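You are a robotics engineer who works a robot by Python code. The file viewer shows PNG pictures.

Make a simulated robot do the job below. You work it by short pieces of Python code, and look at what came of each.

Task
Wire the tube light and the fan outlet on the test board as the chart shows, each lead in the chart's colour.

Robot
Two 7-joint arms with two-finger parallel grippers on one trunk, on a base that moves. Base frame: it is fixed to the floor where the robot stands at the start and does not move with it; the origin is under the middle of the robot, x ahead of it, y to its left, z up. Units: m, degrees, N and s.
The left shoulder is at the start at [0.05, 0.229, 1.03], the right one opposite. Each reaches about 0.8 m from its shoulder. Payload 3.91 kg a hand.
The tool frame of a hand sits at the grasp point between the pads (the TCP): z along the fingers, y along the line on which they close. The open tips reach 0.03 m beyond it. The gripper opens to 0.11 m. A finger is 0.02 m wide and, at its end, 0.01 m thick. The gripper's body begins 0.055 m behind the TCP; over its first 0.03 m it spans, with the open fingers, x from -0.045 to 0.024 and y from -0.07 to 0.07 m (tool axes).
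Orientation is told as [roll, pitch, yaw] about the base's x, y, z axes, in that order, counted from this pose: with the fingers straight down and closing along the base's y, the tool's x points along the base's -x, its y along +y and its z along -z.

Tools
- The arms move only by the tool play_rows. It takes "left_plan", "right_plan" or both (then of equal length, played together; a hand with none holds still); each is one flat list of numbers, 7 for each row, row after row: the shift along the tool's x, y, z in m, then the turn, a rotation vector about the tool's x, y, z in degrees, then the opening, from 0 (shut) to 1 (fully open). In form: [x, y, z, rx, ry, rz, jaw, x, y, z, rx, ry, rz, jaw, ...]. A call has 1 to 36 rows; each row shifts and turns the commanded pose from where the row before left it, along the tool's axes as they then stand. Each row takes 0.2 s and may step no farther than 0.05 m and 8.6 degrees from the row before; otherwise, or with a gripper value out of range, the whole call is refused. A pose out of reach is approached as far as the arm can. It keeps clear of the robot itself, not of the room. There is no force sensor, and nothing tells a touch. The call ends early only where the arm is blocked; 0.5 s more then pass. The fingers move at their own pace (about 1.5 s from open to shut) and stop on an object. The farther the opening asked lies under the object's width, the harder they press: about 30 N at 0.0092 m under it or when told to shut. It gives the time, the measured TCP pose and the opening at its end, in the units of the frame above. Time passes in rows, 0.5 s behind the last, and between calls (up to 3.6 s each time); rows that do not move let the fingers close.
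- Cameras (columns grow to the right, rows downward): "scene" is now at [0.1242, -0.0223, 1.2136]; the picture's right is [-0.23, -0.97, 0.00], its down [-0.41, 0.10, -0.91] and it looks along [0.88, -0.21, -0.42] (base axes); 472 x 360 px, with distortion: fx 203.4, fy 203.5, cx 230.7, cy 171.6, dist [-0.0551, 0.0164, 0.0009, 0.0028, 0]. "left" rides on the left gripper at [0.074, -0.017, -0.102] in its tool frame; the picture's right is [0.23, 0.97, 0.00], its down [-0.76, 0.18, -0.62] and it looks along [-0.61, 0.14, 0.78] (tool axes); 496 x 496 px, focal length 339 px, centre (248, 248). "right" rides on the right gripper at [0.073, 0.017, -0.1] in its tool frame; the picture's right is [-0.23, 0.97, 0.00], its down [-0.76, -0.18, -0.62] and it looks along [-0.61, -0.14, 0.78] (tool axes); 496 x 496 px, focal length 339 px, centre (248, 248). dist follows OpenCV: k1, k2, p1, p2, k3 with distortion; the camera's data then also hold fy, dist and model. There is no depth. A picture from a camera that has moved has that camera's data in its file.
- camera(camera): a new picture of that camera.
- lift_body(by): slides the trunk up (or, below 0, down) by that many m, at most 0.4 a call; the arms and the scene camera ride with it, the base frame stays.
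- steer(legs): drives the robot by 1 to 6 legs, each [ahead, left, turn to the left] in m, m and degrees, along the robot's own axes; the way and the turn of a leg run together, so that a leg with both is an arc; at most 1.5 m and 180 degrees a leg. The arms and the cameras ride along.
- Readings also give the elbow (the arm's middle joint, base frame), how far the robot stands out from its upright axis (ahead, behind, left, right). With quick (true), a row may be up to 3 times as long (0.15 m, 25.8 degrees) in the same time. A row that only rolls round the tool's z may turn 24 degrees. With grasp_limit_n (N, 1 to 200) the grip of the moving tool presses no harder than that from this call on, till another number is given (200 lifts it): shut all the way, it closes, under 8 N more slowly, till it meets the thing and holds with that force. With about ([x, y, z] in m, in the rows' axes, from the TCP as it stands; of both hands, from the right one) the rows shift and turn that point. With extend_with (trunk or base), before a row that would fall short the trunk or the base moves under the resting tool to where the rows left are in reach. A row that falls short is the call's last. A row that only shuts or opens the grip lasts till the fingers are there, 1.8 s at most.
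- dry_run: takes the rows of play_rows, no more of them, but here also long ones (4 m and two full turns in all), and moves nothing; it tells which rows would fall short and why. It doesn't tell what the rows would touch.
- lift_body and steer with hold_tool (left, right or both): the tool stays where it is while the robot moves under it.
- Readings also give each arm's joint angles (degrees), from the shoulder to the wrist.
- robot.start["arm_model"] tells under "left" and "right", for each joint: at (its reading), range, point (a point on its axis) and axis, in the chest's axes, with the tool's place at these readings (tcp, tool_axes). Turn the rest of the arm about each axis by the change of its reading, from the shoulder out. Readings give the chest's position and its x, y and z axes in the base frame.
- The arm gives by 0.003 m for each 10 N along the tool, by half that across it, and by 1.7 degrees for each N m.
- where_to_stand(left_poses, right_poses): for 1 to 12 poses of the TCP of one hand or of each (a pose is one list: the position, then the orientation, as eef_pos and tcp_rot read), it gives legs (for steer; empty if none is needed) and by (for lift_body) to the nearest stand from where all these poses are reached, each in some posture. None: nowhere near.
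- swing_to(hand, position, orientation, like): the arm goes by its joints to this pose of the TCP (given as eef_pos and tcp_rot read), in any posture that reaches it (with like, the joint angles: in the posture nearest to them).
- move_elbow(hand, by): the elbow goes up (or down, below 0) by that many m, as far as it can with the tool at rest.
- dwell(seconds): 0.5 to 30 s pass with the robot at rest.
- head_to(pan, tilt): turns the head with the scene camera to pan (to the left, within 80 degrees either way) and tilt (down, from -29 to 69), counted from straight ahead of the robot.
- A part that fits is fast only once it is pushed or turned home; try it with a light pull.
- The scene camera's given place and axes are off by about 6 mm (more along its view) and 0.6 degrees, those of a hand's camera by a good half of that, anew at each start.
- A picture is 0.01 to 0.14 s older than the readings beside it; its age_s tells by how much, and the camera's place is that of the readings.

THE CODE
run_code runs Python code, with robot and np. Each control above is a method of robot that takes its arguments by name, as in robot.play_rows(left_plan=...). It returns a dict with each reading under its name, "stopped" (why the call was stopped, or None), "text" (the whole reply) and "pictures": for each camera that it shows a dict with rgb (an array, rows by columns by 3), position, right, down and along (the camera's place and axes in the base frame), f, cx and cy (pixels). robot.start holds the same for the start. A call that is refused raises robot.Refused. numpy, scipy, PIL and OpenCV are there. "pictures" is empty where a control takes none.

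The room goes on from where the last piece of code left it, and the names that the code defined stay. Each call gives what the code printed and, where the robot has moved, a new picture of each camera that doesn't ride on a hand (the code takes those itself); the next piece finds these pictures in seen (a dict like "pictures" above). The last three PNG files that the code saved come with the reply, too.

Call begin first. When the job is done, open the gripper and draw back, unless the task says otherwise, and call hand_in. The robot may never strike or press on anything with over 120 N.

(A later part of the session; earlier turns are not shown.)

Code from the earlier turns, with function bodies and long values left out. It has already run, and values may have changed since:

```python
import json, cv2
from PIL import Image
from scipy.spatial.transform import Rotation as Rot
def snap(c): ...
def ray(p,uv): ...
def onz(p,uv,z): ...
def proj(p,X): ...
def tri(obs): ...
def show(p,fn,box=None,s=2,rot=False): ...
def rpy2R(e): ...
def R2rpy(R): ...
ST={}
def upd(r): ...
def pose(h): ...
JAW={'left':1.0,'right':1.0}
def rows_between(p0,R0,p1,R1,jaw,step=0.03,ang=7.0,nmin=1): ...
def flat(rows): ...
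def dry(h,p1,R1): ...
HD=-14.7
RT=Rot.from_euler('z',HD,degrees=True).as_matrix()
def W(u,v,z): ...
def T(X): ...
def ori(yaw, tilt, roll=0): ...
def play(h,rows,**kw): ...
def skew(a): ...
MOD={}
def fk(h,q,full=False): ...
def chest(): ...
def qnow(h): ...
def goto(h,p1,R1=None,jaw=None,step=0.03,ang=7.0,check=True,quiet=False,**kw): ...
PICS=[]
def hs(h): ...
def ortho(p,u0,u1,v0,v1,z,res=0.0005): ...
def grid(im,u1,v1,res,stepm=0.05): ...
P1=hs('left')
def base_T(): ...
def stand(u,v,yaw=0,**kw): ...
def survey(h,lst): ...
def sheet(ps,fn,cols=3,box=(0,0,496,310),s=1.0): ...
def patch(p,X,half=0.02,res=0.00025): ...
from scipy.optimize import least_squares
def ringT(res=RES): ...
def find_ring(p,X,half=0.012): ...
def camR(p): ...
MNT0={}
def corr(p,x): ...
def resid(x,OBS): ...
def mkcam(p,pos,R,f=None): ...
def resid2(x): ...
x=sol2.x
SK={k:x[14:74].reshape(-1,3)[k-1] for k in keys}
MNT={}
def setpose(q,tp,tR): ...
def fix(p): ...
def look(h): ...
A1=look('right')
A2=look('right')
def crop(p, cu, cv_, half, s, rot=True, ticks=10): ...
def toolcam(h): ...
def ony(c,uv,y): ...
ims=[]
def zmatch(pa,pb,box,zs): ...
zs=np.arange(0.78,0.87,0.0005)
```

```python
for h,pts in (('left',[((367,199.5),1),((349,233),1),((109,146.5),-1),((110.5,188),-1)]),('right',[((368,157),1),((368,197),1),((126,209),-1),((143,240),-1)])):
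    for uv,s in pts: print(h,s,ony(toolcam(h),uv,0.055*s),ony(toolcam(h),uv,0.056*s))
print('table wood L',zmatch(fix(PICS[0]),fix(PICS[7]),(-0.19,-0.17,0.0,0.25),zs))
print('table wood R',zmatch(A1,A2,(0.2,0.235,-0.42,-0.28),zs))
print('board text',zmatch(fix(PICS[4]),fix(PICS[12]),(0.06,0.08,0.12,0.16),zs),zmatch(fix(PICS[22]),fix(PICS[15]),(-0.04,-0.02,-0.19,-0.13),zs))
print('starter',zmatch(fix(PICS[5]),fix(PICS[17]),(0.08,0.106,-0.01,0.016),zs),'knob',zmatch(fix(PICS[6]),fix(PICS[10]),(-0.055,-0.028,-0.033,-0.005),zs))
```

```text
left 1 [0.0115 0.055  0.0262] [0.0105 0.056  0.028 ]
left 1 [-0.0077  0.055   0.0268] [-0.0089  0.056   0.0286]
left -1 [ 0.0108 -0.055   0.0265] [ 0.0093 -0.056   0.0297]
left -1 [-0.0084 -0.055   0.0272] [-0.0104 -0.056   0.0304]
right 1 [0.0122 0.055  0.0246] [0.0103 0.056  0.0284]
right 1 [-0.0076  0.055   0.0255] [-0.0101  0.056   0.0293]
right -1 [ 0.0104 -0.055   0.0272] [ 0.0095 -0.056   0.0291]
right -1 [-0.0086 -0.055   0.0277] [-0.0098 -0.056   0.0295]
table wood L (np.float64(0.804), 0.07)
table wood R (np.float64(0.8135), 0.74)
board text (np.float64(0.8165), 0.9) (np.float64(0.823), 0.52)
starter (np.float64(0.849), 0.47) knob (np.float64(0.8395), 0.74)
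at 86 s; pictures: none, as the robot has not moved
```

```python
def ik(h,p,R,q0,ch=None,it=60,center=0.0):
    c,Rc=ch or chest(); pl=Rc.T@(p-c);Rl=Rc.T@R;q=q0.copy();lim=MOD[h]['lim'];mid=lim.mean(1);hw=(lim[:,1]-lim[:,0])/2
    for _ in range(it):
        pp,RR,P,A=fk(h,q,True)
        e=np.concatenate([pl-pp,0.25*Rot.from_matrix(Rl@RR.T).as_rotvec()])
        J=np.vstack([np.cross(A,pp-P).T,0.25*A.T])
        Ji=J.T@np.linalg.inv(J@J.T+1e-5*np.eye(6))
        dq=Ji@e
        if center and _<it-8: dq+=(np.eye(7)-Ji@J)@(-center*((q-mid)/hw)**7)
        elif np.linalg.norm(e)<1e-5: break
        q=np.clip(q+dq*min(1,0.3/(np.abs(dq).max()+1e-9)),lim[:,0],lim[:,1])
    pp,RR=fk(h,q);return q,np.linalg.norm(pl-pp)+0.25*np.linalg.norm(Rot.from_matrix(Rl@RR.T).as_rotvec())
def margin(h,q): lim=MOD[h]['lim'];return np.degrees(np.minimum(q-lim[:,0],lim[:,1]-q)).min()
def chest_at(u,v,z,yaw=0): return (W(u,v,z),Rot.from_euler('z',HD+yaw,degrees=True).as_matrix())
def pori(head,tilt,cam):
    # tool points toward heading 'head' (board frame), 'tilt' from vertical; cam 'top' or 'low'
    return ori(head,tilt) if cam=='low' else ori(head+180,-tilt)
def test(h,p,R,ch=None,seeds=None):
    out=[]
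    for s in seeds or [[95,30,-100,90,-80,70,j] for j in(-140,0,140)]+[[95,30,-100,90,90,-70,j] for j in(-100,0,100)]:
        q,e=ik(h,p,R,np.radians(s),ch,center=0.5)
        if e<1e-3:
            c,Rc=ch or chest();el=T(c+Rc@fk(h,q,True)[2][3])
            if not any(np.abs(q-o).max()<0.3 for o in out): out.append(q);print('   ',np.round(np.degrees(q)),'margin %.0f'%margin(h,q),'elbow',np.round(el,2))
    if not out: print('    none')
ch=chest_at(-0.47,0,1.19)
for nm,h,p,R in [('Lblue pick','left',W(0.03,0.39,0.83),pori(90,55,'top')),('Lred far pick','left',W(0.13,0.34,0.83),pori(-90,55,'top')),
  ('ins16 from left','left',W(0.09,0.16,0.87),pori(-90,35,'low')),('ins16 from near-left','left',W(0.09,0.16,0.87),pori(-45,35,'low')),('ins16 from near','left',W(0.09,0.16,0.87),pori(0,35,'low')),
  ('ins17 from right','right',W(0.09,0.03,0.87),pori(90,35,'low')),('ins17 from near right','right',W(0.09,0.03,0.87),pori(45,35,'low')),
  ('present','left',W(-0.05,0.05,1.2),pori(-90,35,'low')),('air grasp','right',W(-0.05,0.0,0.95),pori(90,35,'low'))]:
    print(nm);test(h,p,R,ch)
```

```text
Lblue pick
    [  75.   34. -115.   73. -131.   97.  143.] margin 18 elbow [-0.16  0.39  1.11]
    [  72.   35. -110.   73.   46.  -99.  -39.] margin 16 elbow [-0.17  0.39  1.1 ]
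Lred far pick
    none
ins16 from left
    [ 70.  36. -86.  65. -67.  62. 107.] margin 53 elbow [-0.17  0.39  1.1 ]
    [ 60.  34. -67.  64.  99. -70. -71.] margin 45 elbow [-0.18  0.39  1.06]
ins16 from near-left
    [  28.   16.  -16.   89. -140.   80.  153.] margin 19 elbow [-0.26  0.31  0.93]
    [ 62.  44. -79.  89.  70. -46.  -1.] margin 55 elbow [-0.21  0.43  1.08]
ins16 from near
    [  79.   37. -105.   96. -139.   58. -101.] margin 25 elbow [-0.17  0.4   1.13]
    [ 60.  37. -80.  96.  34. -67.  66.] margin 48 elbow [-0.19  0.4   1.06]
ins17 from right
    [ 72.  12. -91.  56. -73.  54. 123.] margin 35 elbow [-0.13 -0.27  1.1 ]
    [ 64.  11. -73.  56.  90. -63. -55.] margin 34 elbow [-0.14 -0.27  1.06]
ins17 from near right
    [  85.   14. -114.   79. -112.   33. -144.] margin 28 elbow [-0.12 -0.29  1.15]
    [  34.   -3.  -32.   79. -157.   75.  169.] margin 3 elbow [-0.23 -0.2   0.94]
    [ 64.  17. -82.  79.  54. -52.  20.] margin 40 elbow [-0.15 -0.3   1.06]
present
    [ 129.   39. -110.  103.  -40.   60.  144.] margin 28 elbow [-0.22  0.41  1.35]
    [ 98.  38. -69. 103. 115. -81. -20.] margin 34 elbow [-0.17  0.41  1.23]
air grasp
    [  95.   31. -112.  106.  -76.   37.  155.] margin 17 elbow [-0.15 -0.37  1.21]
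    [ 79.  34. -92. 106. -88.  51. 158.] margin 14 elbow [-0.16 -0.39  1.14]
    [ 69.  34. -80. 106.  86. -60. -23.] margin 38 elbow [-0.17 -0.39  1.1 ]
at 86 s; pictures: none, as the robot has not moved
```

```python
def swing(h,p,R,like=None):
    kw={}
    if like is not None:
        q,e=ik(h,np.array(p),R,np.radians(like),center=0.3); print('ik',np.round(np.degrees(q)),round(e,4)); kw['like']=[float(a) for a in np.degrees(q)]
    r=upd(robot.swing_to(hand=h,position=[float(a) for a in p],orientation=[float(a) for a in R2rpy(R)],**kw))
    print(h,r['stopped'],T(pose(h)[0]),ST[h+'_joint angles'],'elbow',T(ST[h+'_elbow']))
goto('right',W(0.0,-0.2,1.1),ori(-60,10))
swing('right',W(-0.05,-0.2,1.1),pori(90,30,'low'),[69,34,-80,106,86,-60,-23])
swing('left',W(-0.05,0.3,1.08),pori(-90,10,'low'),[70,34,-80,90,90,-70,-50])
```

```text
right T [-0.0043 -0.2012  1.0983] err [-4.4 -0.  -1.7] rot 0.45 gap 0.1099 q [120.4, 34.9, -115.7, 94.1, -75.5, 85.3, -67.5]
ik [ 88.  57. -74. 102. 113. -83. -45.] 0.0
right None [-0.0504 -0.1997  1.1005] [85.2, 57.3, -70.9, 102.1, 111.8, -83.5, -44.2] elbow [-0.2722 -0.4825  1.1868]
ik [103.  64. -93. 100. 105. -91. -52.] 0.0
left None [-0.0496  0.2993  1.0801] [101.3, 64.0, -90.9, 100.5, 104.3, -91.9, -52.3] elbow [-0.3006  0.498   1.2217]
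at 98 s; pictures: scene
```

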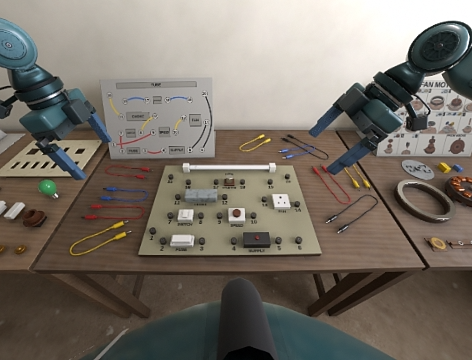

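```python
goto('right',W(-0.12,0.02,1.2),pori(90,35,'low'))
upd(robot.head_to(pan=-12,tilt=10))
S=snap('scene'); tp,tR=pose('right'); print(T(S['position']))
xs=np.arange(0.15,-0.12,-0.0004);zz=np.arange(-0.25,0.05,0.0004)
Z,X=np.meshgrid(zz,xs,indexing='ij')
Pw=tp+np.stack([X.ravel(),0*X.ravel(),Z.ravel()],1)@tR.T
uv=proj(S,Pw).astype(np.float32)
im=cv2.remap(S['rgb'],uv[:,0].reshape(X.shape),uv[:,1].reshape(X.shape),cv2.INTER_CUBIC)
for a in np.arange(-0.25,0.16,0.05):
    j=int((0.15-a)/0.0004);i=int((a+0.25)/0.0004)
    cv2.line(im,(j,0),(j,2000),(255,255,0),1);cv2.putText(im,'%.2f'%a,(j+2,12),0,0.4,(255,0,0));cv2.line(im,(0,i),(2000,i),(255,255,0),1);cv2.putText(im,'%.2f'%a,(2,i-2),0,0.4,(255,0,0))
Image.fromarray(im).save('a.png')
```

```text
right T [-0.1227  0.0213  1.1977] err [-2.3  1.9 -2.3] rot 0.57 gap 0.1099 q [98.1, 27.7, -69.2, 106.7, 109.1, -76.8, -6.7]
[-0.377  -0.0232  1.4036]
at 102 s; pictures: scene, a.png
```

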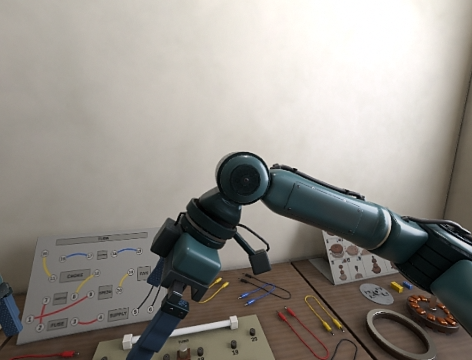

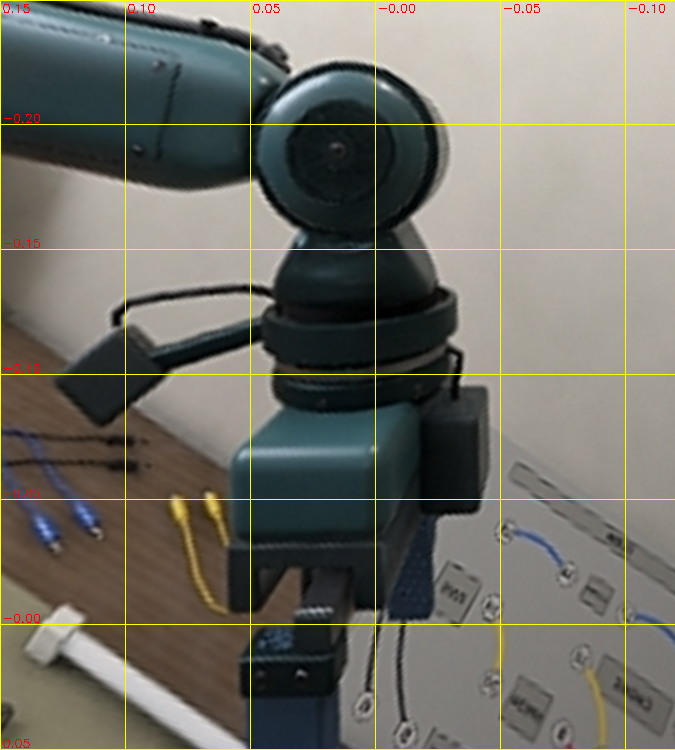

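```python
goto('right',W(-0.08,-0.25,1.08),pori(90,30,'low'))
upd(robot.head_to(pan=0,tilt=45))
goto('left',W(0.03,0.33,0.93),pori(-90,10,'low')); B1=look('left')
goto('left',W(0.03,0.37,0.93),pori(90,30,'top'))
goto('left',W(0.03,0.385,0.90),pori(90,55,'top')); B2=look('left')
sheet([B1,B2],'a.png',cols=2,s=1.5)
```

```text
right T [-0.0785 -0.2529  1.0788] err [ 0.7 -3.2 -1.2] rot 0.35 gap 0.1099 q [83.1, 67.9, -71.2, 106.4, 114.6, -83.5, -50.8]
left T [0.0305 0.3306 0.9299] err [ 0.6  0.4 -0.1] rot 0.64 gap 0.11 q [85.9, 52.8, -97.3, 75.3, 100.2, -75.8, -69.3]
left T [0.0284 0.3709 0.9308] err [-1.3  1.3  0.8] rot 0.37 gap 0.11 q [91.7, 43.8, -111.1, 80.7, 70.6, -89.3, -49.4]
left T [0.0318 0.3833 0.8995] err [ 1.3 -2.1 -0.5] rot 0.00 gap 0.11 q [87.8, 31.4, -122.6, 72.5, 59.5, -97.4, -41.1]
at 110 s; pictures: scene, a.png
```

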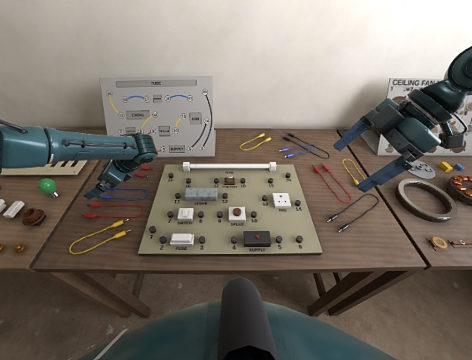

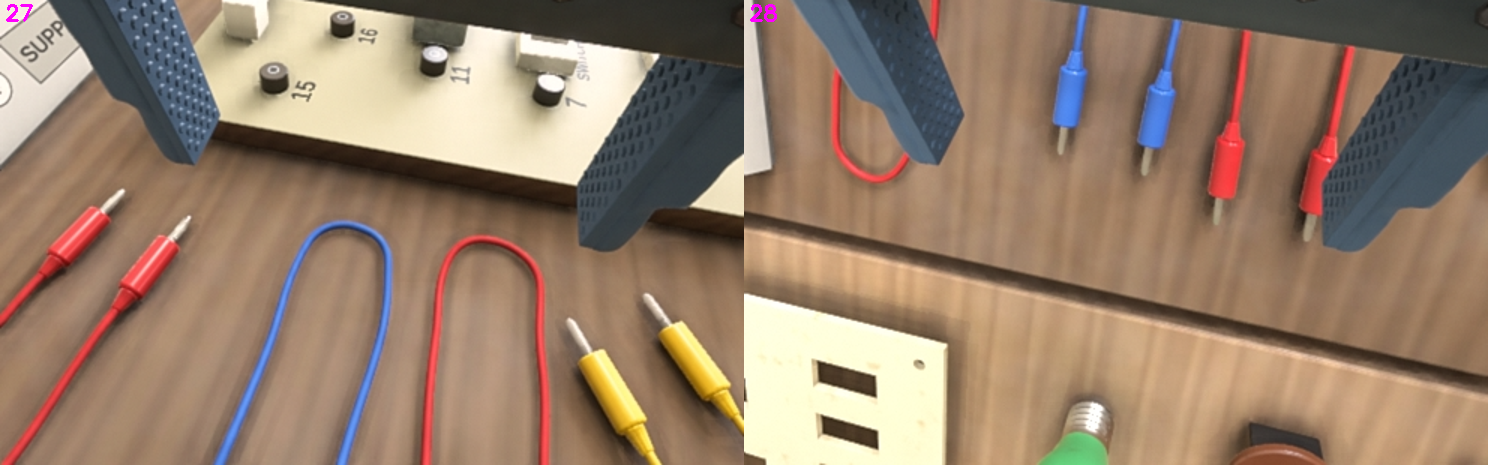

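```python
F3=fix(PICS[3]);F7=fix(PICS[7]);F0=fix(PICS[0])
def multi(items,fn,half=35,s=6,cols=3):
    ims=[]
    for p,X in items:
        uv=proj(p,X)[0] if len(X)==3 else X
        ims.append(crop(p,round(uv[0]),round(uv[1]),half,s)[0])
    while len(ims)%cols: ims.append(np.zeros_like(ims[0]))
    Image.fromarray(np.vstack([np.hstack(ims[i:i+cols]) for i in range(0,len(ims),cols)])).save(fn)
multi([(B1,W(-0.065,0.325,0.807)),(F0,W(-0.065,0.325,0.807)),(B2,W(0.031,0.418,0.807)),(B1,W(0.13,0.32,0.807)),(F3,W(0.13,0.32,0.807)),(F3,W(0.031,0.418,0.807))],'a.png',half=45,s=5)
```

```text
at 110 s; pictures: a.png
```

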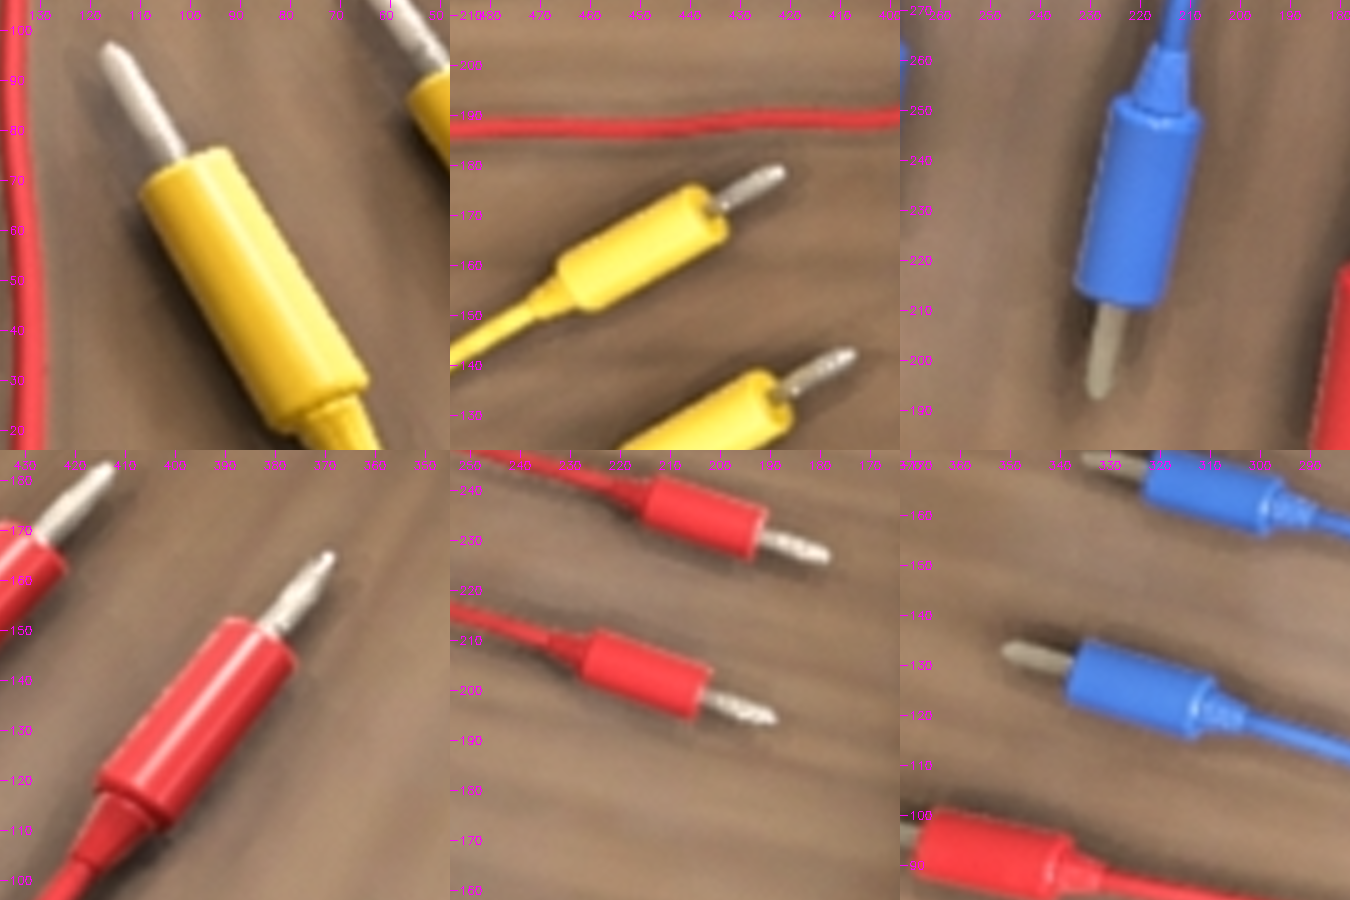

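```python
from scipy.ndimage import map_coordinates
PG=dict(rb=0.006,lb=0.026,rp=0.002,lp=0.015)
def basis(a):
    e=np.cross(a,[0.3,0.5,0.81]);e/=np.linalg.norm(e);return e,np.cross(a,e)
def circ(F,a,s,r,n=24):
    e1,e2=basis(a);t=np.linspace(0,2*np.pi,n,endpoint=False);return F+s*a+r*(np.outer(np.cos(t),e1)+np.outer(np.sin(t),e2))
def hulls(p,F,a,g=None):
    g=g or PG
    parts=[[(0,g['rb']),(-g['lb'],g['rb'])],[(0,g['rp']),(g['lp']-0.003,g['rp']),(g['lp']-0.001,g['rp']*0.75),(g['lp'],g['rp']*0.3)],[(-g['lb'],0.004),(-g['lb']-0.01,0.002)]]
    return [cv2.convexHull(proj(p,np.vstack([circ(F,a,s,r) for s,r in pr])).astype(np.float32)) for pr in parts]
def outline(p,F,a,g=None):
    g=g or PG
    o=p['position'];w=o-F;w=w-(w@a)*a;dist=np.linalg.norm(w);w/=dist;n=np.cross(a,w);pts=[]
    # entries: (part, s_frac, r_frac, direction vector)
    for sg in(1,-1):
        c=g['rb']/dist;d=sg*n*np.sqrt(1-c*c)+w*c
        for s in np.linspace(0.06,0.94,12): pts.append((0,-s,1,d))
        for s in np.linspace(0.1,0.75,7): pts.append((1,s,1,sg*n))
    for s in(0,-1):
        sg=1 if ((o-(F+s*g['lb']*a))@a)<0 else -1   # camera behind this face?
        side=sg if s==0 else -sg
        for t in np.linspace(-1.2,1.2,11): pts.append((0,s,1,side*w*np.cos(t)+n*np.sin(t)))
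    v=(o-F-g['lp']*a);v/=np.linalg.norm(v);m=a-(a@v)*v;m/=np.linalg.norm(m)
    for t in(-0.5,0,0.5): pts.append((2,0,1,m*np.cos(t)+n*np.sin(t)))
    return pts
def opts(pts,F,a,g):
    out=[]
    for part,s,r,d in pts:
        if part<2: d=d-(d@a)*a
        if part==0: out.append(F+s*g['lb']*a+g['rb']*d)
        elif part==1: out.append(F+s*g['lp']*a+g['rp']*d)
        else: out.append(F+(g['lp']-0.0014)*a+0.0014*d)
    return np.array(out)
def finger_hulls(p,gap=None,owner=None):
    out=[];ow=owner or p
    gap=ow['gap'] if gap is None else gap
    for sg in(1,-1):
        y0=gap/2+0.0005
        P=np.array([[x,sg*(y0+dy),z] for x in(-0.0105,0.0105) for dy in(0,0.011) for z in(0.0305,-0.05)])
        out.append((cv2.convexHull(proj(p,ow['tp']+P@ow['tR'].T).astype(np.float32)),sg))
    return out
def occluded(p,X,owner):
    # ray from camera to X against the owner's finger boxes
    o=owner['tR'].T@(p['position']-owner['tp']);x=(X-owner['tp'])@owner['tR'];d=x-o;res=np.zeros(len(x),bool);y0=owner['gap']/2+0.001
    for sg in(1,-1):
        lo=np.array([-0.011,min(sg*y0,sg*(y0+0.012)),-0.06]);hi=np.array([0.011,max(sg*y0,sg*(y0+0.012)),0.031])
        t1=(lo-o)/d;t2=(hi-o)/d;tn=np.minimum(t1,t2).max(1);tf=np.maximum(t1,t2).min(1)
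        res|=(tn<tf)&(tn<1)
    return res
def lab(p):
    if 'lab' not in p: p['lab']=cv2.GaussianBlur(cv2.cvtColor(p['rgb'].astype(np.float32)/255,cv2.COLOR_RGB2Lab),(0,0),0.6)*np.array([0.7,1,1],np.float32)
    return p['lab']
def edges(p,F,a,g,rng,owners=()):
    pts=outline(p,F,a,g);X=opts(pts,F,a,g);uv=proj(p,X);H=hulls(p,F,a,g);keep=[]
    occ=np.zeros(len(X),bool)
    for ow in owners: occ|=occluded(p,X,ow)
    ctr=proj(p,np.array([F-0.5*g['lb']*a,F+0.5*g['lp']*a]));L=lab(p);ts=np.arange(-rng,rng+0.01,0.25)
    for i,(pt,q) in enumerate(zip(pts,uv)):
        part=min(pt[0],1)
        if occ[i] or not(3<q[0]<492 and 3<q[1]<492): continue
        if any(cv2.pointPolygonTest(H[k],(float(q[0]),float(q[1])),True)>-0.7 for k in range(3) if k!=part): continue
        if pt[0]==0 and pt[1] in(0,-1): tv=np.cross(a,pt[3])
        elif pt[0]==2: tv=np.cross(X[i]-p['position'],pt[3]);tv/=np.linalg.norm(tv)
        else: tv=a
        t=proj(p,X[i]+0.001*tv)[0]-q;nrm=np.array([-t[1],t[0]]);nrm/=np.linalg.norm(nrm)
        smp=lambda off:np.stack([map_coordinates(L[...,c],[q[1]+nrm[1]*(ts+off),q[0]+nrm[0]*(ts+off)],order=1) for c in range(3)],1)
        gr=np.linalg.norm(smp(0.75)-smp(-0.75),axis=1);sc=gr*np.exp(-0.5*(ts/(rng*0.9))**2)
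        pk=[j for j in range(1,len(ts)-1) if gr[j]>=gr[j-1] and gr[j]>=gr[j+1]]
        if not pk: continue
        j=max(pk,key=lambda j:sc[j])
        if gr[j]<3: continue
        lo,hi=max(0,j-3),min(len(ts),j+4);wg=np.maximum(gr[lo:hi]-0.75*gr[j],0);tt=(wg*ts[lo:hi]).sum()/wg.sum()
        keep.append((pt,nrm,q+nrm*tt,min(1,gr[j]/12)))
    return keep
def fitplug(views,F,a,prior=None,rngs=(4,3,2,1.5,1.5),freeg=False,owners=None,verbose=True):
    F=np.array(F,float);a=np.array(a,float);a/=np.linalg.norm(a);g=dict(PG);F0_,a0_=F.copy(),a.copy()
    for rng in rngs:
        E=[edges(p,F,a,g,rng,(owners or [[]]*len(views))[i]) for i,p in enumerate(views)];e1,e2=basis(a)
        def un(x):
            aa=a+x[3]*e1*50+x[4]*e2*50;gg=dict(g)
            if freeg:
                for k,d in zip(('rb','lb','rp','lp'),x[5:]): gg[k]=g[k]+d
            return F+x[:3],aa/np.linalg.norm(aa),gg
        def res(x):
            Fx,ax,gx=un(x);r=[]
            for p,e in zip(views,E):
                if e: r.append(((proj(p,opts([k[0] for k in e],Fx,ax,gx))-np.array([k[2] for k in e]))*np.array([k[1] for k in e])).sum(1)*np.array([k[3] for k in e])/0.5)
            r+=[(Fx-F0_)/0.02,(ax-a0_)/0.5]
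            if prior: r.append(np.atleast_1d(prior(Fx,ax)))
            return np.concatenate(r)
        ne=sum(len(e) for e in E)
        def loss(z):
            rho=np.vstack([np.log1p(z),1/(1+z),-1/(1+z)**2]);rho[0,ne:]=z[ne:];rho[1,ne:]=1;rho[2,ne:]=0;return rho
        s=least_squares(res,np.zeros(9 if freeg else 5),loss=loss,f_scale=1.5,x_scale=0.001,diff_step=None);F,a,g=un(s.x)
    if verbose: print('edges',[len(e) for e in E],'med px %.2f'%(np.median(np.abs(s.fun[:ne]))*0.5),g if freeg else '')
    return F,a
def overlay(p,F,a,half=45,s=5,extra=()):
    c=proj(p,F-0.005*a)[0];im,f=crop(p,round(c[0]),round(c[1]),half,s,rot=p['name']!='scene')
    for H in hulls(p,F,a): cv2.polylines(im,[np.round(f(H[:,0])*8).astype(np.int32)],True,(0,255,0),1,cv2.LINE_AA,3)
    for X in extra: cv2.drawMarker(im,tuple(np.round(f(proj(p,X)[0])).astype(int)),(255,0,255),cv2.MARKER_CROSS,10,1)
    return im
def savew(ims,fn,cols=None):
    cols=cols or len(ims);ims=list(ims)
    while len(ims)%cols: ims.append(np.zeros_like(ims[0]))
    Image.fromarray(np.vstack([np.hstack(ims[i:i+cols]) for i in range(0,len(ims),cols)])).save(fn)
def from2(views,tips,rears):
    t=tri(list(zip(views,tips)))[0];r=tri(list(zip(views,rears)))[0];a=(t-r)/np.linalg.norm(t-r);print('len',np.linalg.norm(t-r));return t-PG['lp']*a,a
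ims=[]
for vs,tips,rears in [([B1,F0],[(116.5,97),(421,178.5)],[(74,24),(463,156)]),([B2,F3],[(228.5,192.5),(351,132.5)],[(217,250),(312,121.5)]),([B1,F3],[(368,165.5),(189,194.5)],[(409,116),(226,207.5)])]:
    F,a=from2(vs,tips,rears);F,a=fitplug(vs,F,a,freeg=True);print(T(F),a@RT);ims+=[overlay(p,F,a,40,4) for p in vs]
savew(ims,'a.png',3)
```

```text
len 0.0421339098432288
edges [52, 42] med px 0.12 {'rb': np.float64(0.0061245834614106496), 'lb': np.float64(0.025739582007697194), 'rp': np.float64(0.0017778277920449262), 'lp': np.float64(0.016140981751718384)}
[-0.0612  0.3195  0.8055] [ 0.5033 -0.8639  0.0176]
len 0.039974862887704674
edges [53, 51] med px 0.25 {'rb': np.float64(0.0062531653651245), 'lb': np.float64(0.026699311634726334), 'rp': np.float64(0.0018406319890583547), 'lp': np.float64(0.015256094192458644)}
[0.0306 0.4279 0.8048] [0.0116 0.7944 0.6073]
len 0.04128650304381359
edges [51, 53] med px 0.16 {'rb': np.float64(0.005704934522772663), 'lb': np.float64(0.02516224578126087), 'rp': np.float64(0.0017580071257865804), 'lp': np.float64(0.015977781613687164)}
[0.128  0.314  0.8062] [-0.1597 -0.9871  0.0107]
at 110 s; pictures: a.png
```

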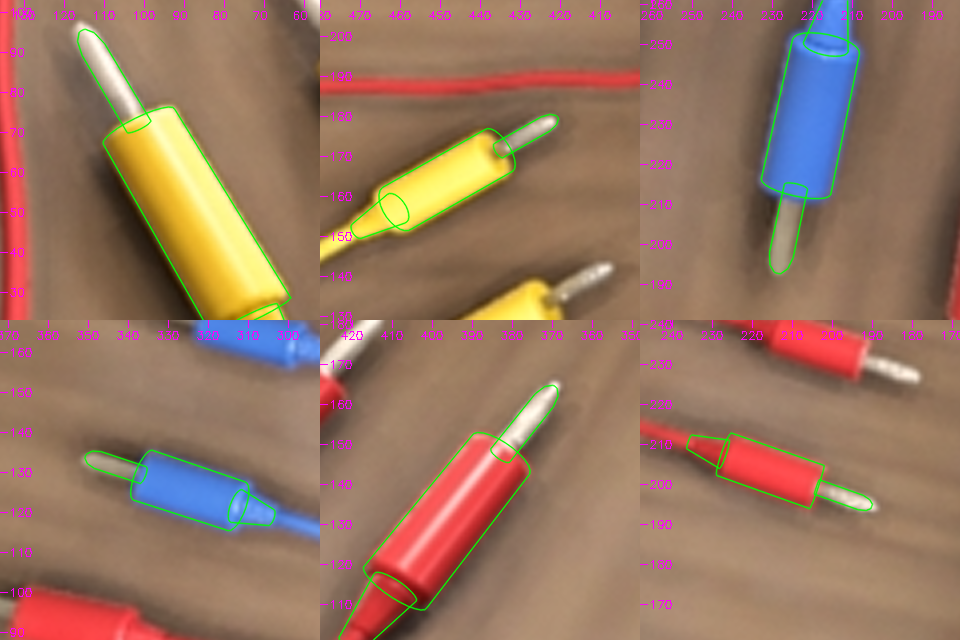

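```python
PG.update(rb=0.006,lb=0.026,rp=0.0019,lp=0.016)
ZT=0.800;UP=np.array([0,0,1.])
ontable=lambda F,a:[(F[2]-ZT-0.006)/0.0003,a[2]/0.005]
def flat_init(p,tip,rear):
    t=onz(p,tip,ZT+0.006);r=onz(p,rear,ZT+0.006);a=(t-r)/np.linalg.norm(t-r);return t-PG['lp']*a,a
def table_grasp(F,a,beta=35,back=0.016,clear=0.0007):
    b=np.radians(beta);a=a-a[2]*UP;a/=np.linalg.norm(a)
    z=np.cos(b)*a-np.sin(b)*UP;x=np.sin(b)*a+np.cos(b)*UP;R=np.stack([x,np.cross(z,x),z],1)
    C=F-back*a;C=np.array([C[0],C[1],ZT+clear]);return C-R@[-0.01,0,0.03],R
def move_est(h,p,p1,R1=None,jaw=None,step=0.01,ang=5,**kw):
    # relative move, from the pose estimated in picture p
    if jaw is not None: JAW[h]=jaw
    R1=p['tR'] if R1 is None else R1
    rows=rows_between(p['tp'],p['tR'],np.array(p1),R1,JAW[h],step,ang)
    t=robot.dry_run(**{h+'_plan':flat(rows[:36])})['text']
    if not t.startswith('every row'): raise RuntimeError('dry run: '+t)
    return play(h,rows,**kw)
def grip(h,j,**kw):
    JAW[h]=j;play(h,[[0,0,0,0,0,0,j]],**kw);print(h,'gap',ST[h+'_finger_gap'])
F,a=flat_init(B2,(228.5,192.5),(217,250));F,a=fitplug([B2],F,a,ontable);print(T(F),a@RT)
gp,gR=table_grasp(F,a)
goto('left',gp+0.03*UP,gR,jaw=0.28,step=0.015)
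upd(robot.dwell(seconds=0.6))
G=look('left');F,a=fitplug([G],F,a,ontable,owners=[[G]]);print(T(F),a@RT)
show(G,'a.png',box=(0,0,496,330),s=1.6,rot=True);savew([overlay(G,F,a)],'b.png')
```

```text
edges [51] med px 0.12 
[0.0307 0.4275 0.8059] [0.0588 0.9983 0.0004]
left T [0.0284 0.3921 0.8548] err [-0.3 -0.6 -1.3] rot 0.66 gap 0.0368 q [82.6, 31.0, -123.7, 70.0, 55.7, -92.0, -40.4]
edges [51] med px 0.11 
[0.0301 0.4277 0.8059] [0.0556 0.9985 0.0004]
at 112 s; pictures: scene, a.png, b.png
```

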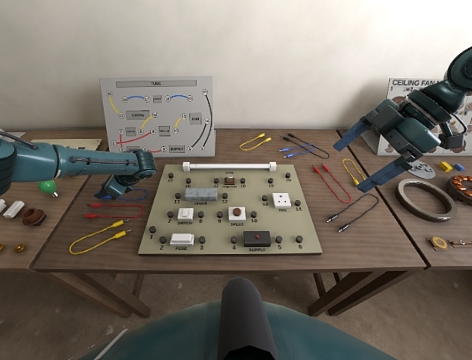

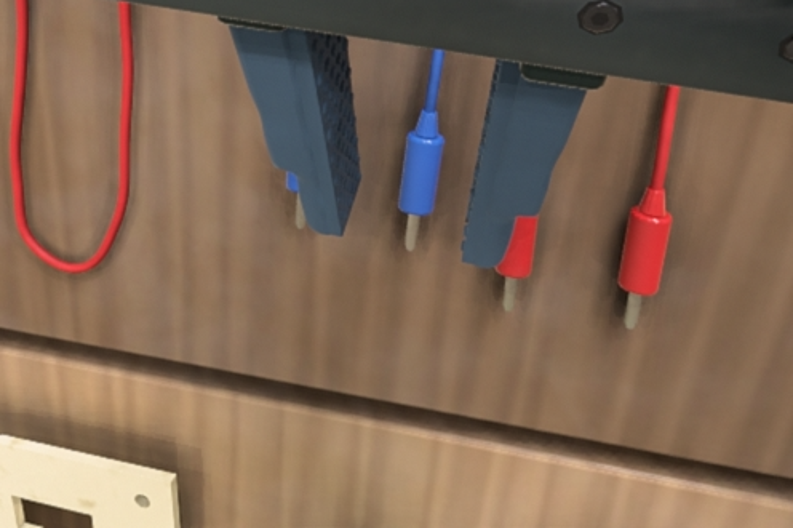

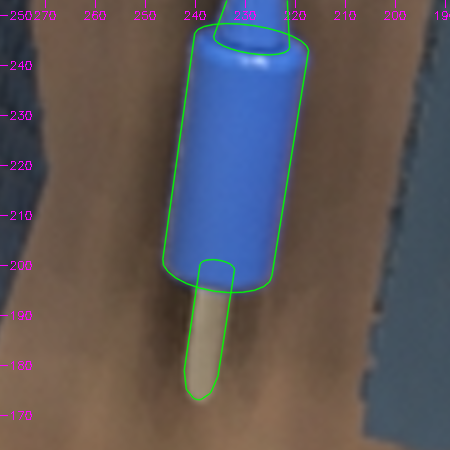

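```python
gp,gR=table_grasp(F,a)
JAW['left']=0.22
move_est('left',G,gp,gR,step=0.008)
G2=look('left');F2,a2=fitplug([G2],F,a,ontable,owners=[[G2]]);print('C z',(G2['tp']+G2['tR']@[-0.01,0,0.03])[2],'in tool',G2['tR'].T@(F2-G2['tp']),G2['tR'].T@a2)
grip('left',0.0)
G3=look('left')
goto('left',pose('left')[0]+0.03*UP,step=0.01)
G4=look('left')
Ft,at=G2['tR'].T@(F2-G2['tp']),G2['tR'].T@a2
savew([overlay(p,p['tp']+p['tR']@Ft,p['tR']@at,half=55,s=4) for p in (G2,G3,G4)],'b.png')
```

```text
edges [49] med px 0.18 
C z 0.8022945254721736 in tool [0.0016 0.001  0.0403] [ 0.5738 -0.0068  0.819 ]
left gap 0.0102
left T [0.029  0.3943 0.857 ] err [ 1.3  0.1 -0.7] rot 0.12 gap 0.0101 q [84.1, 31.4, -124.9, 71.1, 56.4, -91.7, -40.5]
at 115 s; pictures: scene, b.png
```

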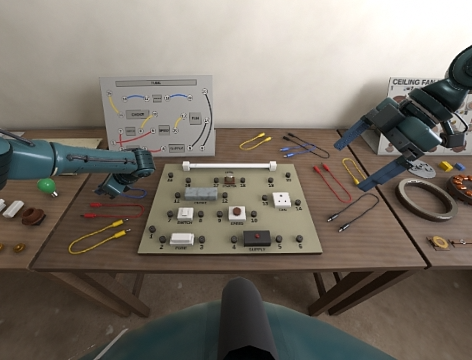

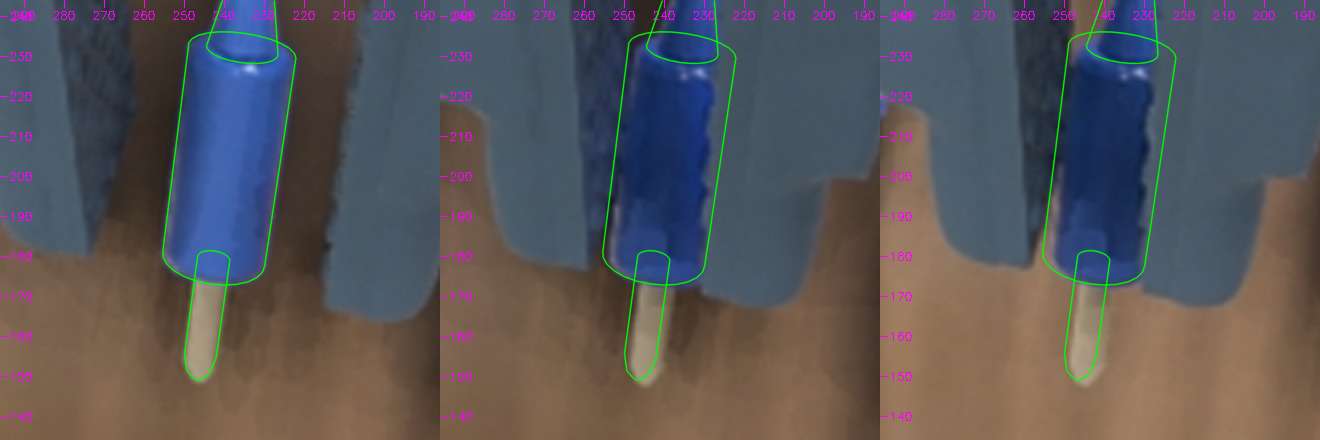

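```python
HELD={'left':(Ft*[1,0,1],at*[1,0,1]/np.linalg.norm(at*[1,0,1]))}
goto('left',W(0.03,0.39,0.97),pori(90,35,'top'),step=0.015,ang=4)
S=snap('scene');show(S,'a.png',box=(20,80,240,260),s=4)
goto('left',W(0.03,0.38,1.17),pori(-90,10,'low'),step=0.015,ang=4)
goto('left',W(-0.02,0.33,1.2),pori(-90,35,'low'),step=0.015,ang=4)
upd(robot.dwell(seconds=2))
S=snap('scene');show(S,'b.png',box=(0,0,260,260),s=3.5)
```

```text
left T [0.0276 0.3897 0.9711] err [-2.4  0.3  1.1] rot 0.44 gap 0.0101 q [98.4, 44.3, -115.3, 82.0, 71.0, -93.2, -50.6]
left T [0.0297 0.3815 1.1697] err [ 0.1  1.6 -0.3] rot 0.14 gap 0.0101 q [110.7, 51.3, -93.5, 62.6, 105.9, -104.9, -75.2]
left T [-0.0192  0.3299  1.199 ] err [ 0.8 -0.3 -1. ] rot 0.20 gap 0.0101 q [107.8, 61.7, -85.9, 75.0, 127.6, -99.3, -66.0]
at 125 s; pictures: scene, a.png, b.png
```

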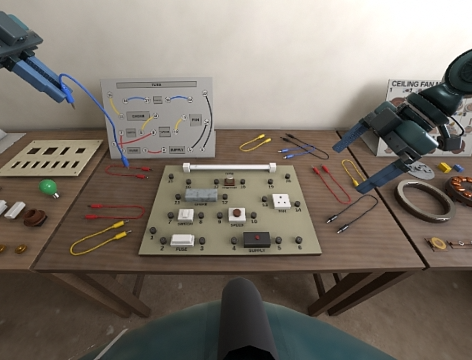

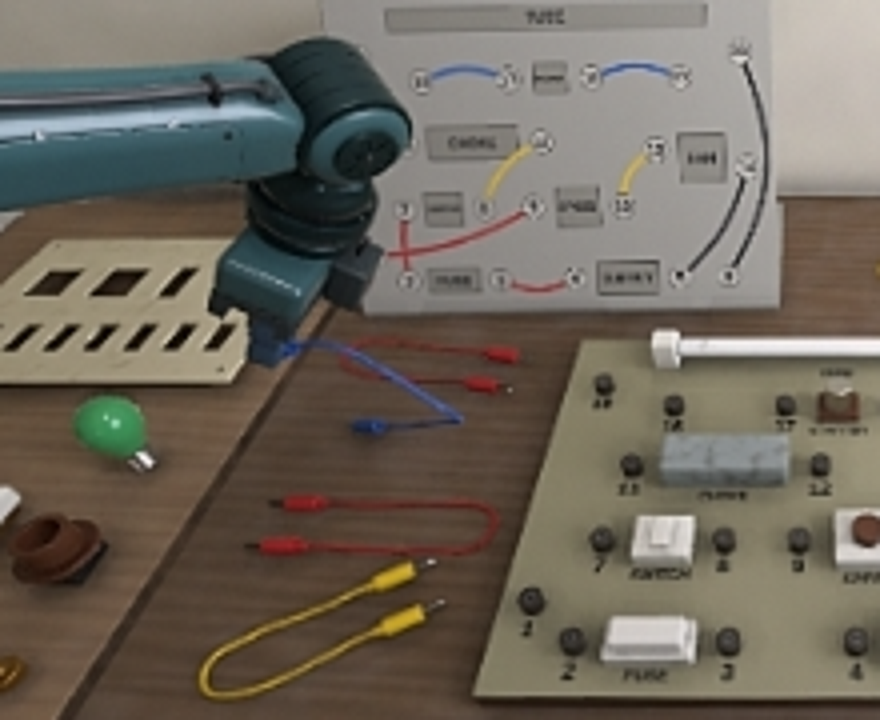

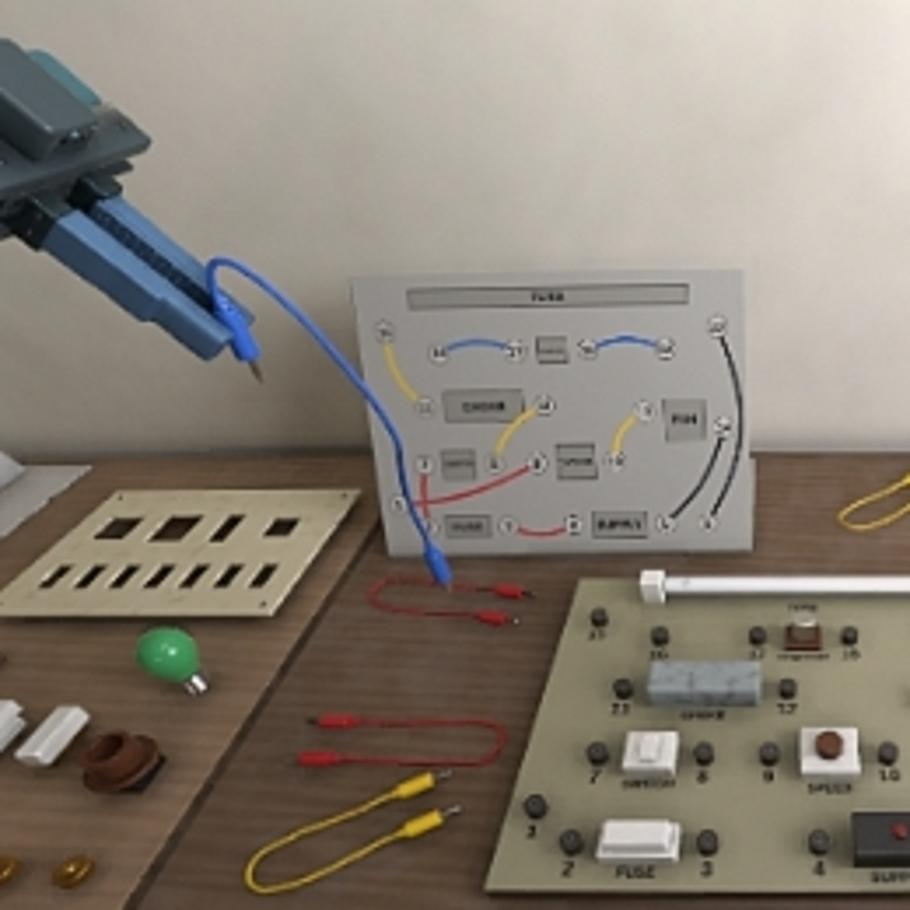

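```python
goto('left',W(-0.03,0.12,1.19),pori(-90,35,'low'),step=0.015,ang=4)
goto('right',W(-0.08,-0.05,1.02),pori(90,35,'low'),jaw=0.6)
upd(robot.dwell(seconds=3))
D1=look('right')
goto('right',W(0.02,-0.05,1.02),pori(100,35,'low'))
upd(robot.dwell(seconds=1))
D2=look('right');D3=look('left')
sheet([D1,D2,D3],'a.png',s=1.0)
```

```text
left T [-0.0303  0.1197  1.1896] err [-0.3 -0.2 -0.4] rot 0.09 gap 0.0101 q [107.9, 46.3, -87.2, 93.3, 126.1, -77.8, -40.0]
right T [-0.0785 -0.0481  1.0211] err [2.  1.5 1.1] rot 0.47 gap 0.066 q [81.2, 41.9, -81.6, 110.0, 98.9, -62.6, -26.1]
right T [ 0.0206 -0.0502  1.0224] err [ 0.5 -0.4  2.4] rot 0.34 gap 0.066 q [80.8, 28.9, -78.2, 77.8, 109.1, -74.4, -55.2]
at 136 s; pictures: scene, a.png
```

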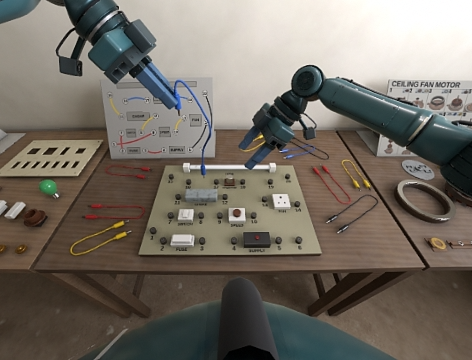

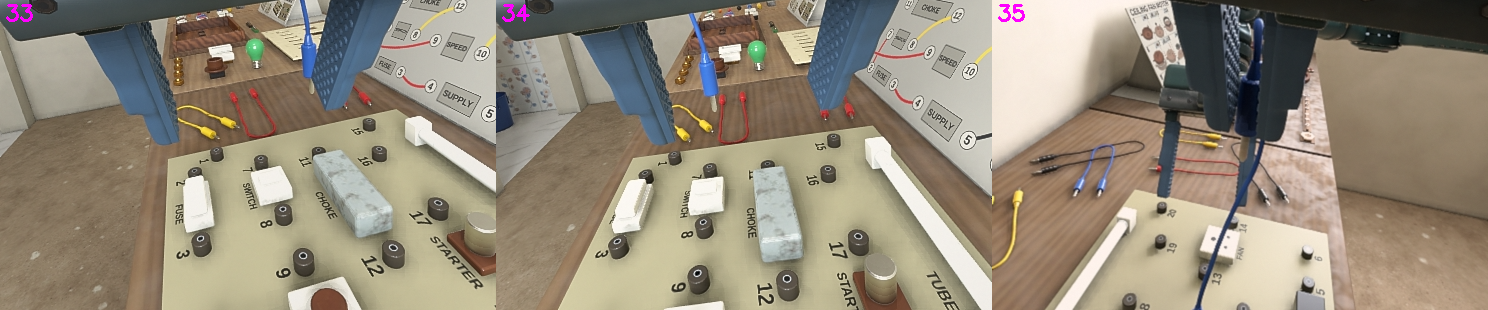

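```python
USED=set()
def localize(p,verbose=True,skip=()):
    h=p['name'];tp0,tR0=p['tp'].copy(),p['tR'].copy();q=dict(p)
    for it,(half,tol) in enumerate(((0.011,0.0045),(0.008,0.002))):
        ob=[]
        for k in SK:
            if k in USED or k in skip: continue
            v=q['position']-SK[k]
            if v[2]/np.linalg.norm(v)<0.3 or np.linalg.norm(v)>0.42: continue
            f=find_ring(q,SK[k],half)
            if f and f[1]>0.62 and np.linalg.norm(f[2]-SK[k])<tol: ob.append((k,f[0]))
        if not ob:
            if verbose: print('localize: no rings')
            return q
        def res(x):
            setpose(q,tp0+x[:3],Rot.from_rotvec(x[3:]).as_matrix()@tR0)
            return np.concatenate([((proj(q,np.array([SK[k] for k,_ in ob]))-np.array([u for _,u in ob]))/0.2).ravel(),x[:3]/0.0007,x[3:]/0.0015])
        s=least_squares(res,np.zeros(6),loss='soft_l1',f_scale=2,x_scale=0.001);res(s.x)
    if verbose: print('localize',[k for k,_ in ob],'d',np.round(s.x*1e3,1),'px',np.round(np.abs(s.fun[:2*len(ob)]).mean()*0.2,2))
    return q
def sh(X,Y,s=1.0,col=0,row=0): return (495.5-(X/s-496*col),309.5-(Y/s-310*row))
D1=localize(D1);D2=localize(D2)
F,a=from2([D1,D2],[sh(310,93),sh(715,112,col=1)],[sh(309,45),sh(707,58,col=1)])
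F,a=fitplug([D1,D2],F,a);print(T(F),a@RT)
savew([overlay(p,F,a) for p in(D1,D2)],'a.png')
```

```text
localize [3, 8, 9, 12, 17] d [ 0.1 -0.3 -0.   0.3  1.  -1. ] px 0.04
localize [3, 8, 9, 11, 12, 16, 17] d [ 0.1 -0.4  0.6  0.6  0.7  0.1] px 0.06
len 0.0442499707120028
edges [41, 51] med px 0.21 
[-0.0117  0.0693  0.9667] [ 0.0087  0.0091 -0.9999]
at 136 s; pictures: a.png
```

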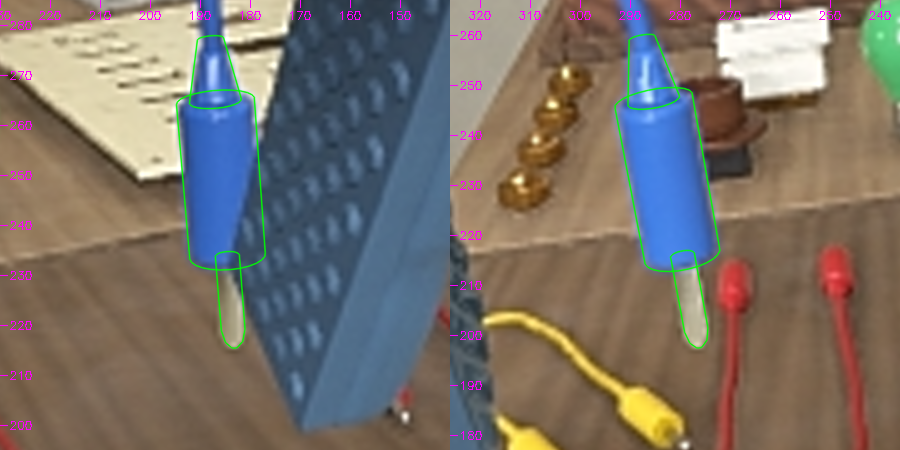

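```python
BETA=35
AT=np.array([np.sin(np.radians(BETA)),0,np.cos(np.radians(BETA))]);NT=np.array([AT[2],0,-AT[0]])
FT_AIR=np.array([-0.01,0,0.03])+0.016*AT+0.008*NT
def hvec(head): return RT@np.array([np.cos(np.radians(head)),np.sin(np.radians(head)),0])
def hold_pose(F,a,head,Ft=FT_AIR,at=AT):
    # tool pose that has the plug (Ft,at in tool) at (F,a), fingers pointing toward heading 'head'
    hv=hvec(head);y=np.cross(UP,hv);y=y-(y@a)*a;y/=np.linalg.norm(y)
    yt=np.array([0,1.,0]);yt=yt-(yt@at)*at;yt/=np.linalg.norm(yt)
    R=np.stack([a,y,np.cross(a,y)],1)@np.stack([at,yt,np.cross(at,yt)],1).T
    return F-R@Ft,R
gp,gR=hold_pose(F,a,90)
print(R2rpy(gR),R2rpy(pori(90,35,'low')))
goto('right',gp-0.06*hvec(90),gR,jaw=0.4,step=0.02)
upd(robot.dwell(seconds=0.5))
D4=localize(look('right'))
F,a=fitplug([D1,D2,D4],F,a);print(T(F),a@RT)
gp,gR=hold_pose(F,a,90)
move_est('right',D4,gp,gR)
D5=localize(look('right'))
F5,a5=fitplug([D1,D2,D4,D5],F,a);print(T(F5),a5@RT,'in tool',D5['tR'].T@(F5-D5['tp']),FT_AIR)
savew([overlay(p,F5,a5,55,4) for p in(D4,D5)],'a.png')
```

```text
[ -0.6142 -35.5213  75.6523] [  0.  -35.   75.3]
right T [-0.013  -0.0083  1.0004] err [-0.9  0.4 -1. ] rot 0.12 gap 0.044 q [78.8, 29.9, -81.6, 91.4, 98.9, -62.4, -34.1]
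localize [1, 2, 3, 7, 8, 11, 12, 16, 17] d [-0.2  0.1  0.3  0.6  1.6 -1. ] px 0.05
edges [41, 51, 49] med px 0.24 
[-0.0117  0.0693  0.9667] [ 0.0088 -0.0025 -1.    ]
localize [1, 2, 7, 11, 15, 16] d [ 0.3 -0.3 -0.1 -0.2  0.5 -0.4] px 0.04
edges [40, 51, 49, 37] med px 0.26 
[-0.0117  0.0694  0.9667] [ 0.0085 -0.0149 -0.9999] in tool [0.0062 0.0009 0.0379] [0.0057 0.     0.0385]
at 139 s; pictures: scene, a.png
```

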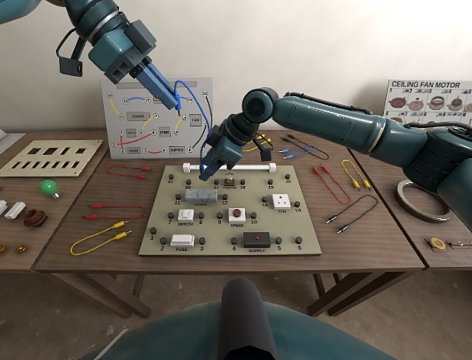

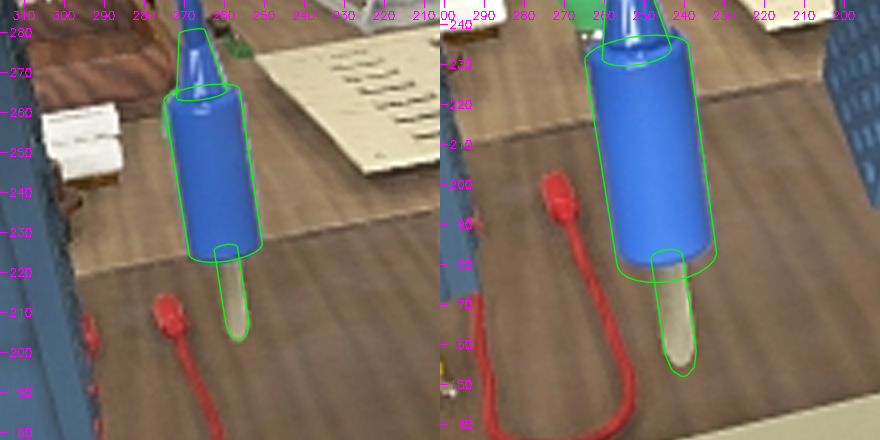

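```python
D6=localize(look('right'))
F6,a6=fitplug([D6],F5+0.003*hvec(90),a5,prior=lambda F,a:[(F[2]-F5[2])/0.0004],owners=[[D6]]);print(T(F6),a6@RT,'in tool',D6['tR'].T@(F6-D6['tp']),D6['tR'].T@a6)
S=snap('scene');show(S,'b.png',box=(140,60,300,200),s=5)
savew([overlay(D6,F6,a6,55,4)],'a.png')
```

```text
localize [1, 2, 7, 11, 15, 16] d [ 0.1 -0.2 -0.2  0.   0.5 -0.3] px 0.03
edges [50] med px 0.20 
[-0.0111  0.0754  0.9662] [-0.0006 -0.0564 -0.9984] in tool [0.0016 0.0001 0.0415] [0.6176 0.0076 0.7865]
at 140 s; pictures: b.png, a.png
```

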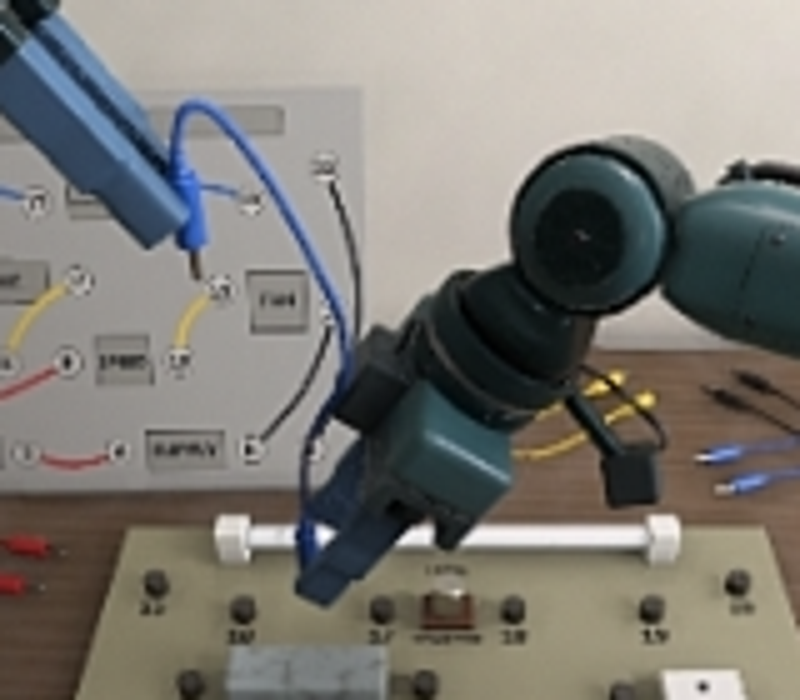

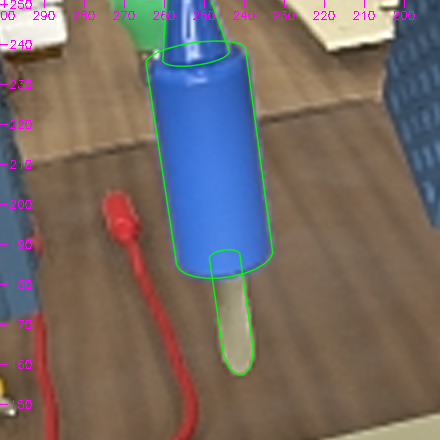

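```python
def airgeom(beta,d=0.008,back=0.0165):
    b=np.radians(beta);at=np.array([np.sin(b),0,np.cos(b)]);nt=np.array([at[2],0,-at[0]]);return np.array([-0.01,0,0.03])+back*at+d*nt,at
gp,gR=hold_pose(F5,-UP,90,*airgeom(38.5))
move_est('right',D6,gp,gR,step=0.004,ang=1.5)
upd(robot.dwell(seconds=1.5))
D7=localize(look('right'))
F7_,a7=fitplug([D7],F5+0.002*hvec(90),a5,prior=lambda F,a:[(F[2]-F5[2])/0.0004],owners=[[D7]]);print(T(F7_),a7@RT,'in tool',D7['tR'].T@(F7_-D7['tp']),D7['tR'].T@a7,airgeom(38.5))
savew([overlay(D7,F7_,a7,55,4)],'a.png')
```

```text
localize [1, 2, 7, 11, 15, 16] d [-0.2  0.3 -0.5  0.1  1.1  0.2] px 0.04
edges [50] med px 0.21 
[-0.0122  0.07    0.966 ] [-0.0043 -0.0523 -0.9986] in tool [0.0057 0.0009 0.0389] [0.6631 0.0031 0.7485] (array([0.0065, 0.    , 0.0379]), array([0.6225, 0.    , 0.7826]))
at 142 s; pictures: scene, a.png
```

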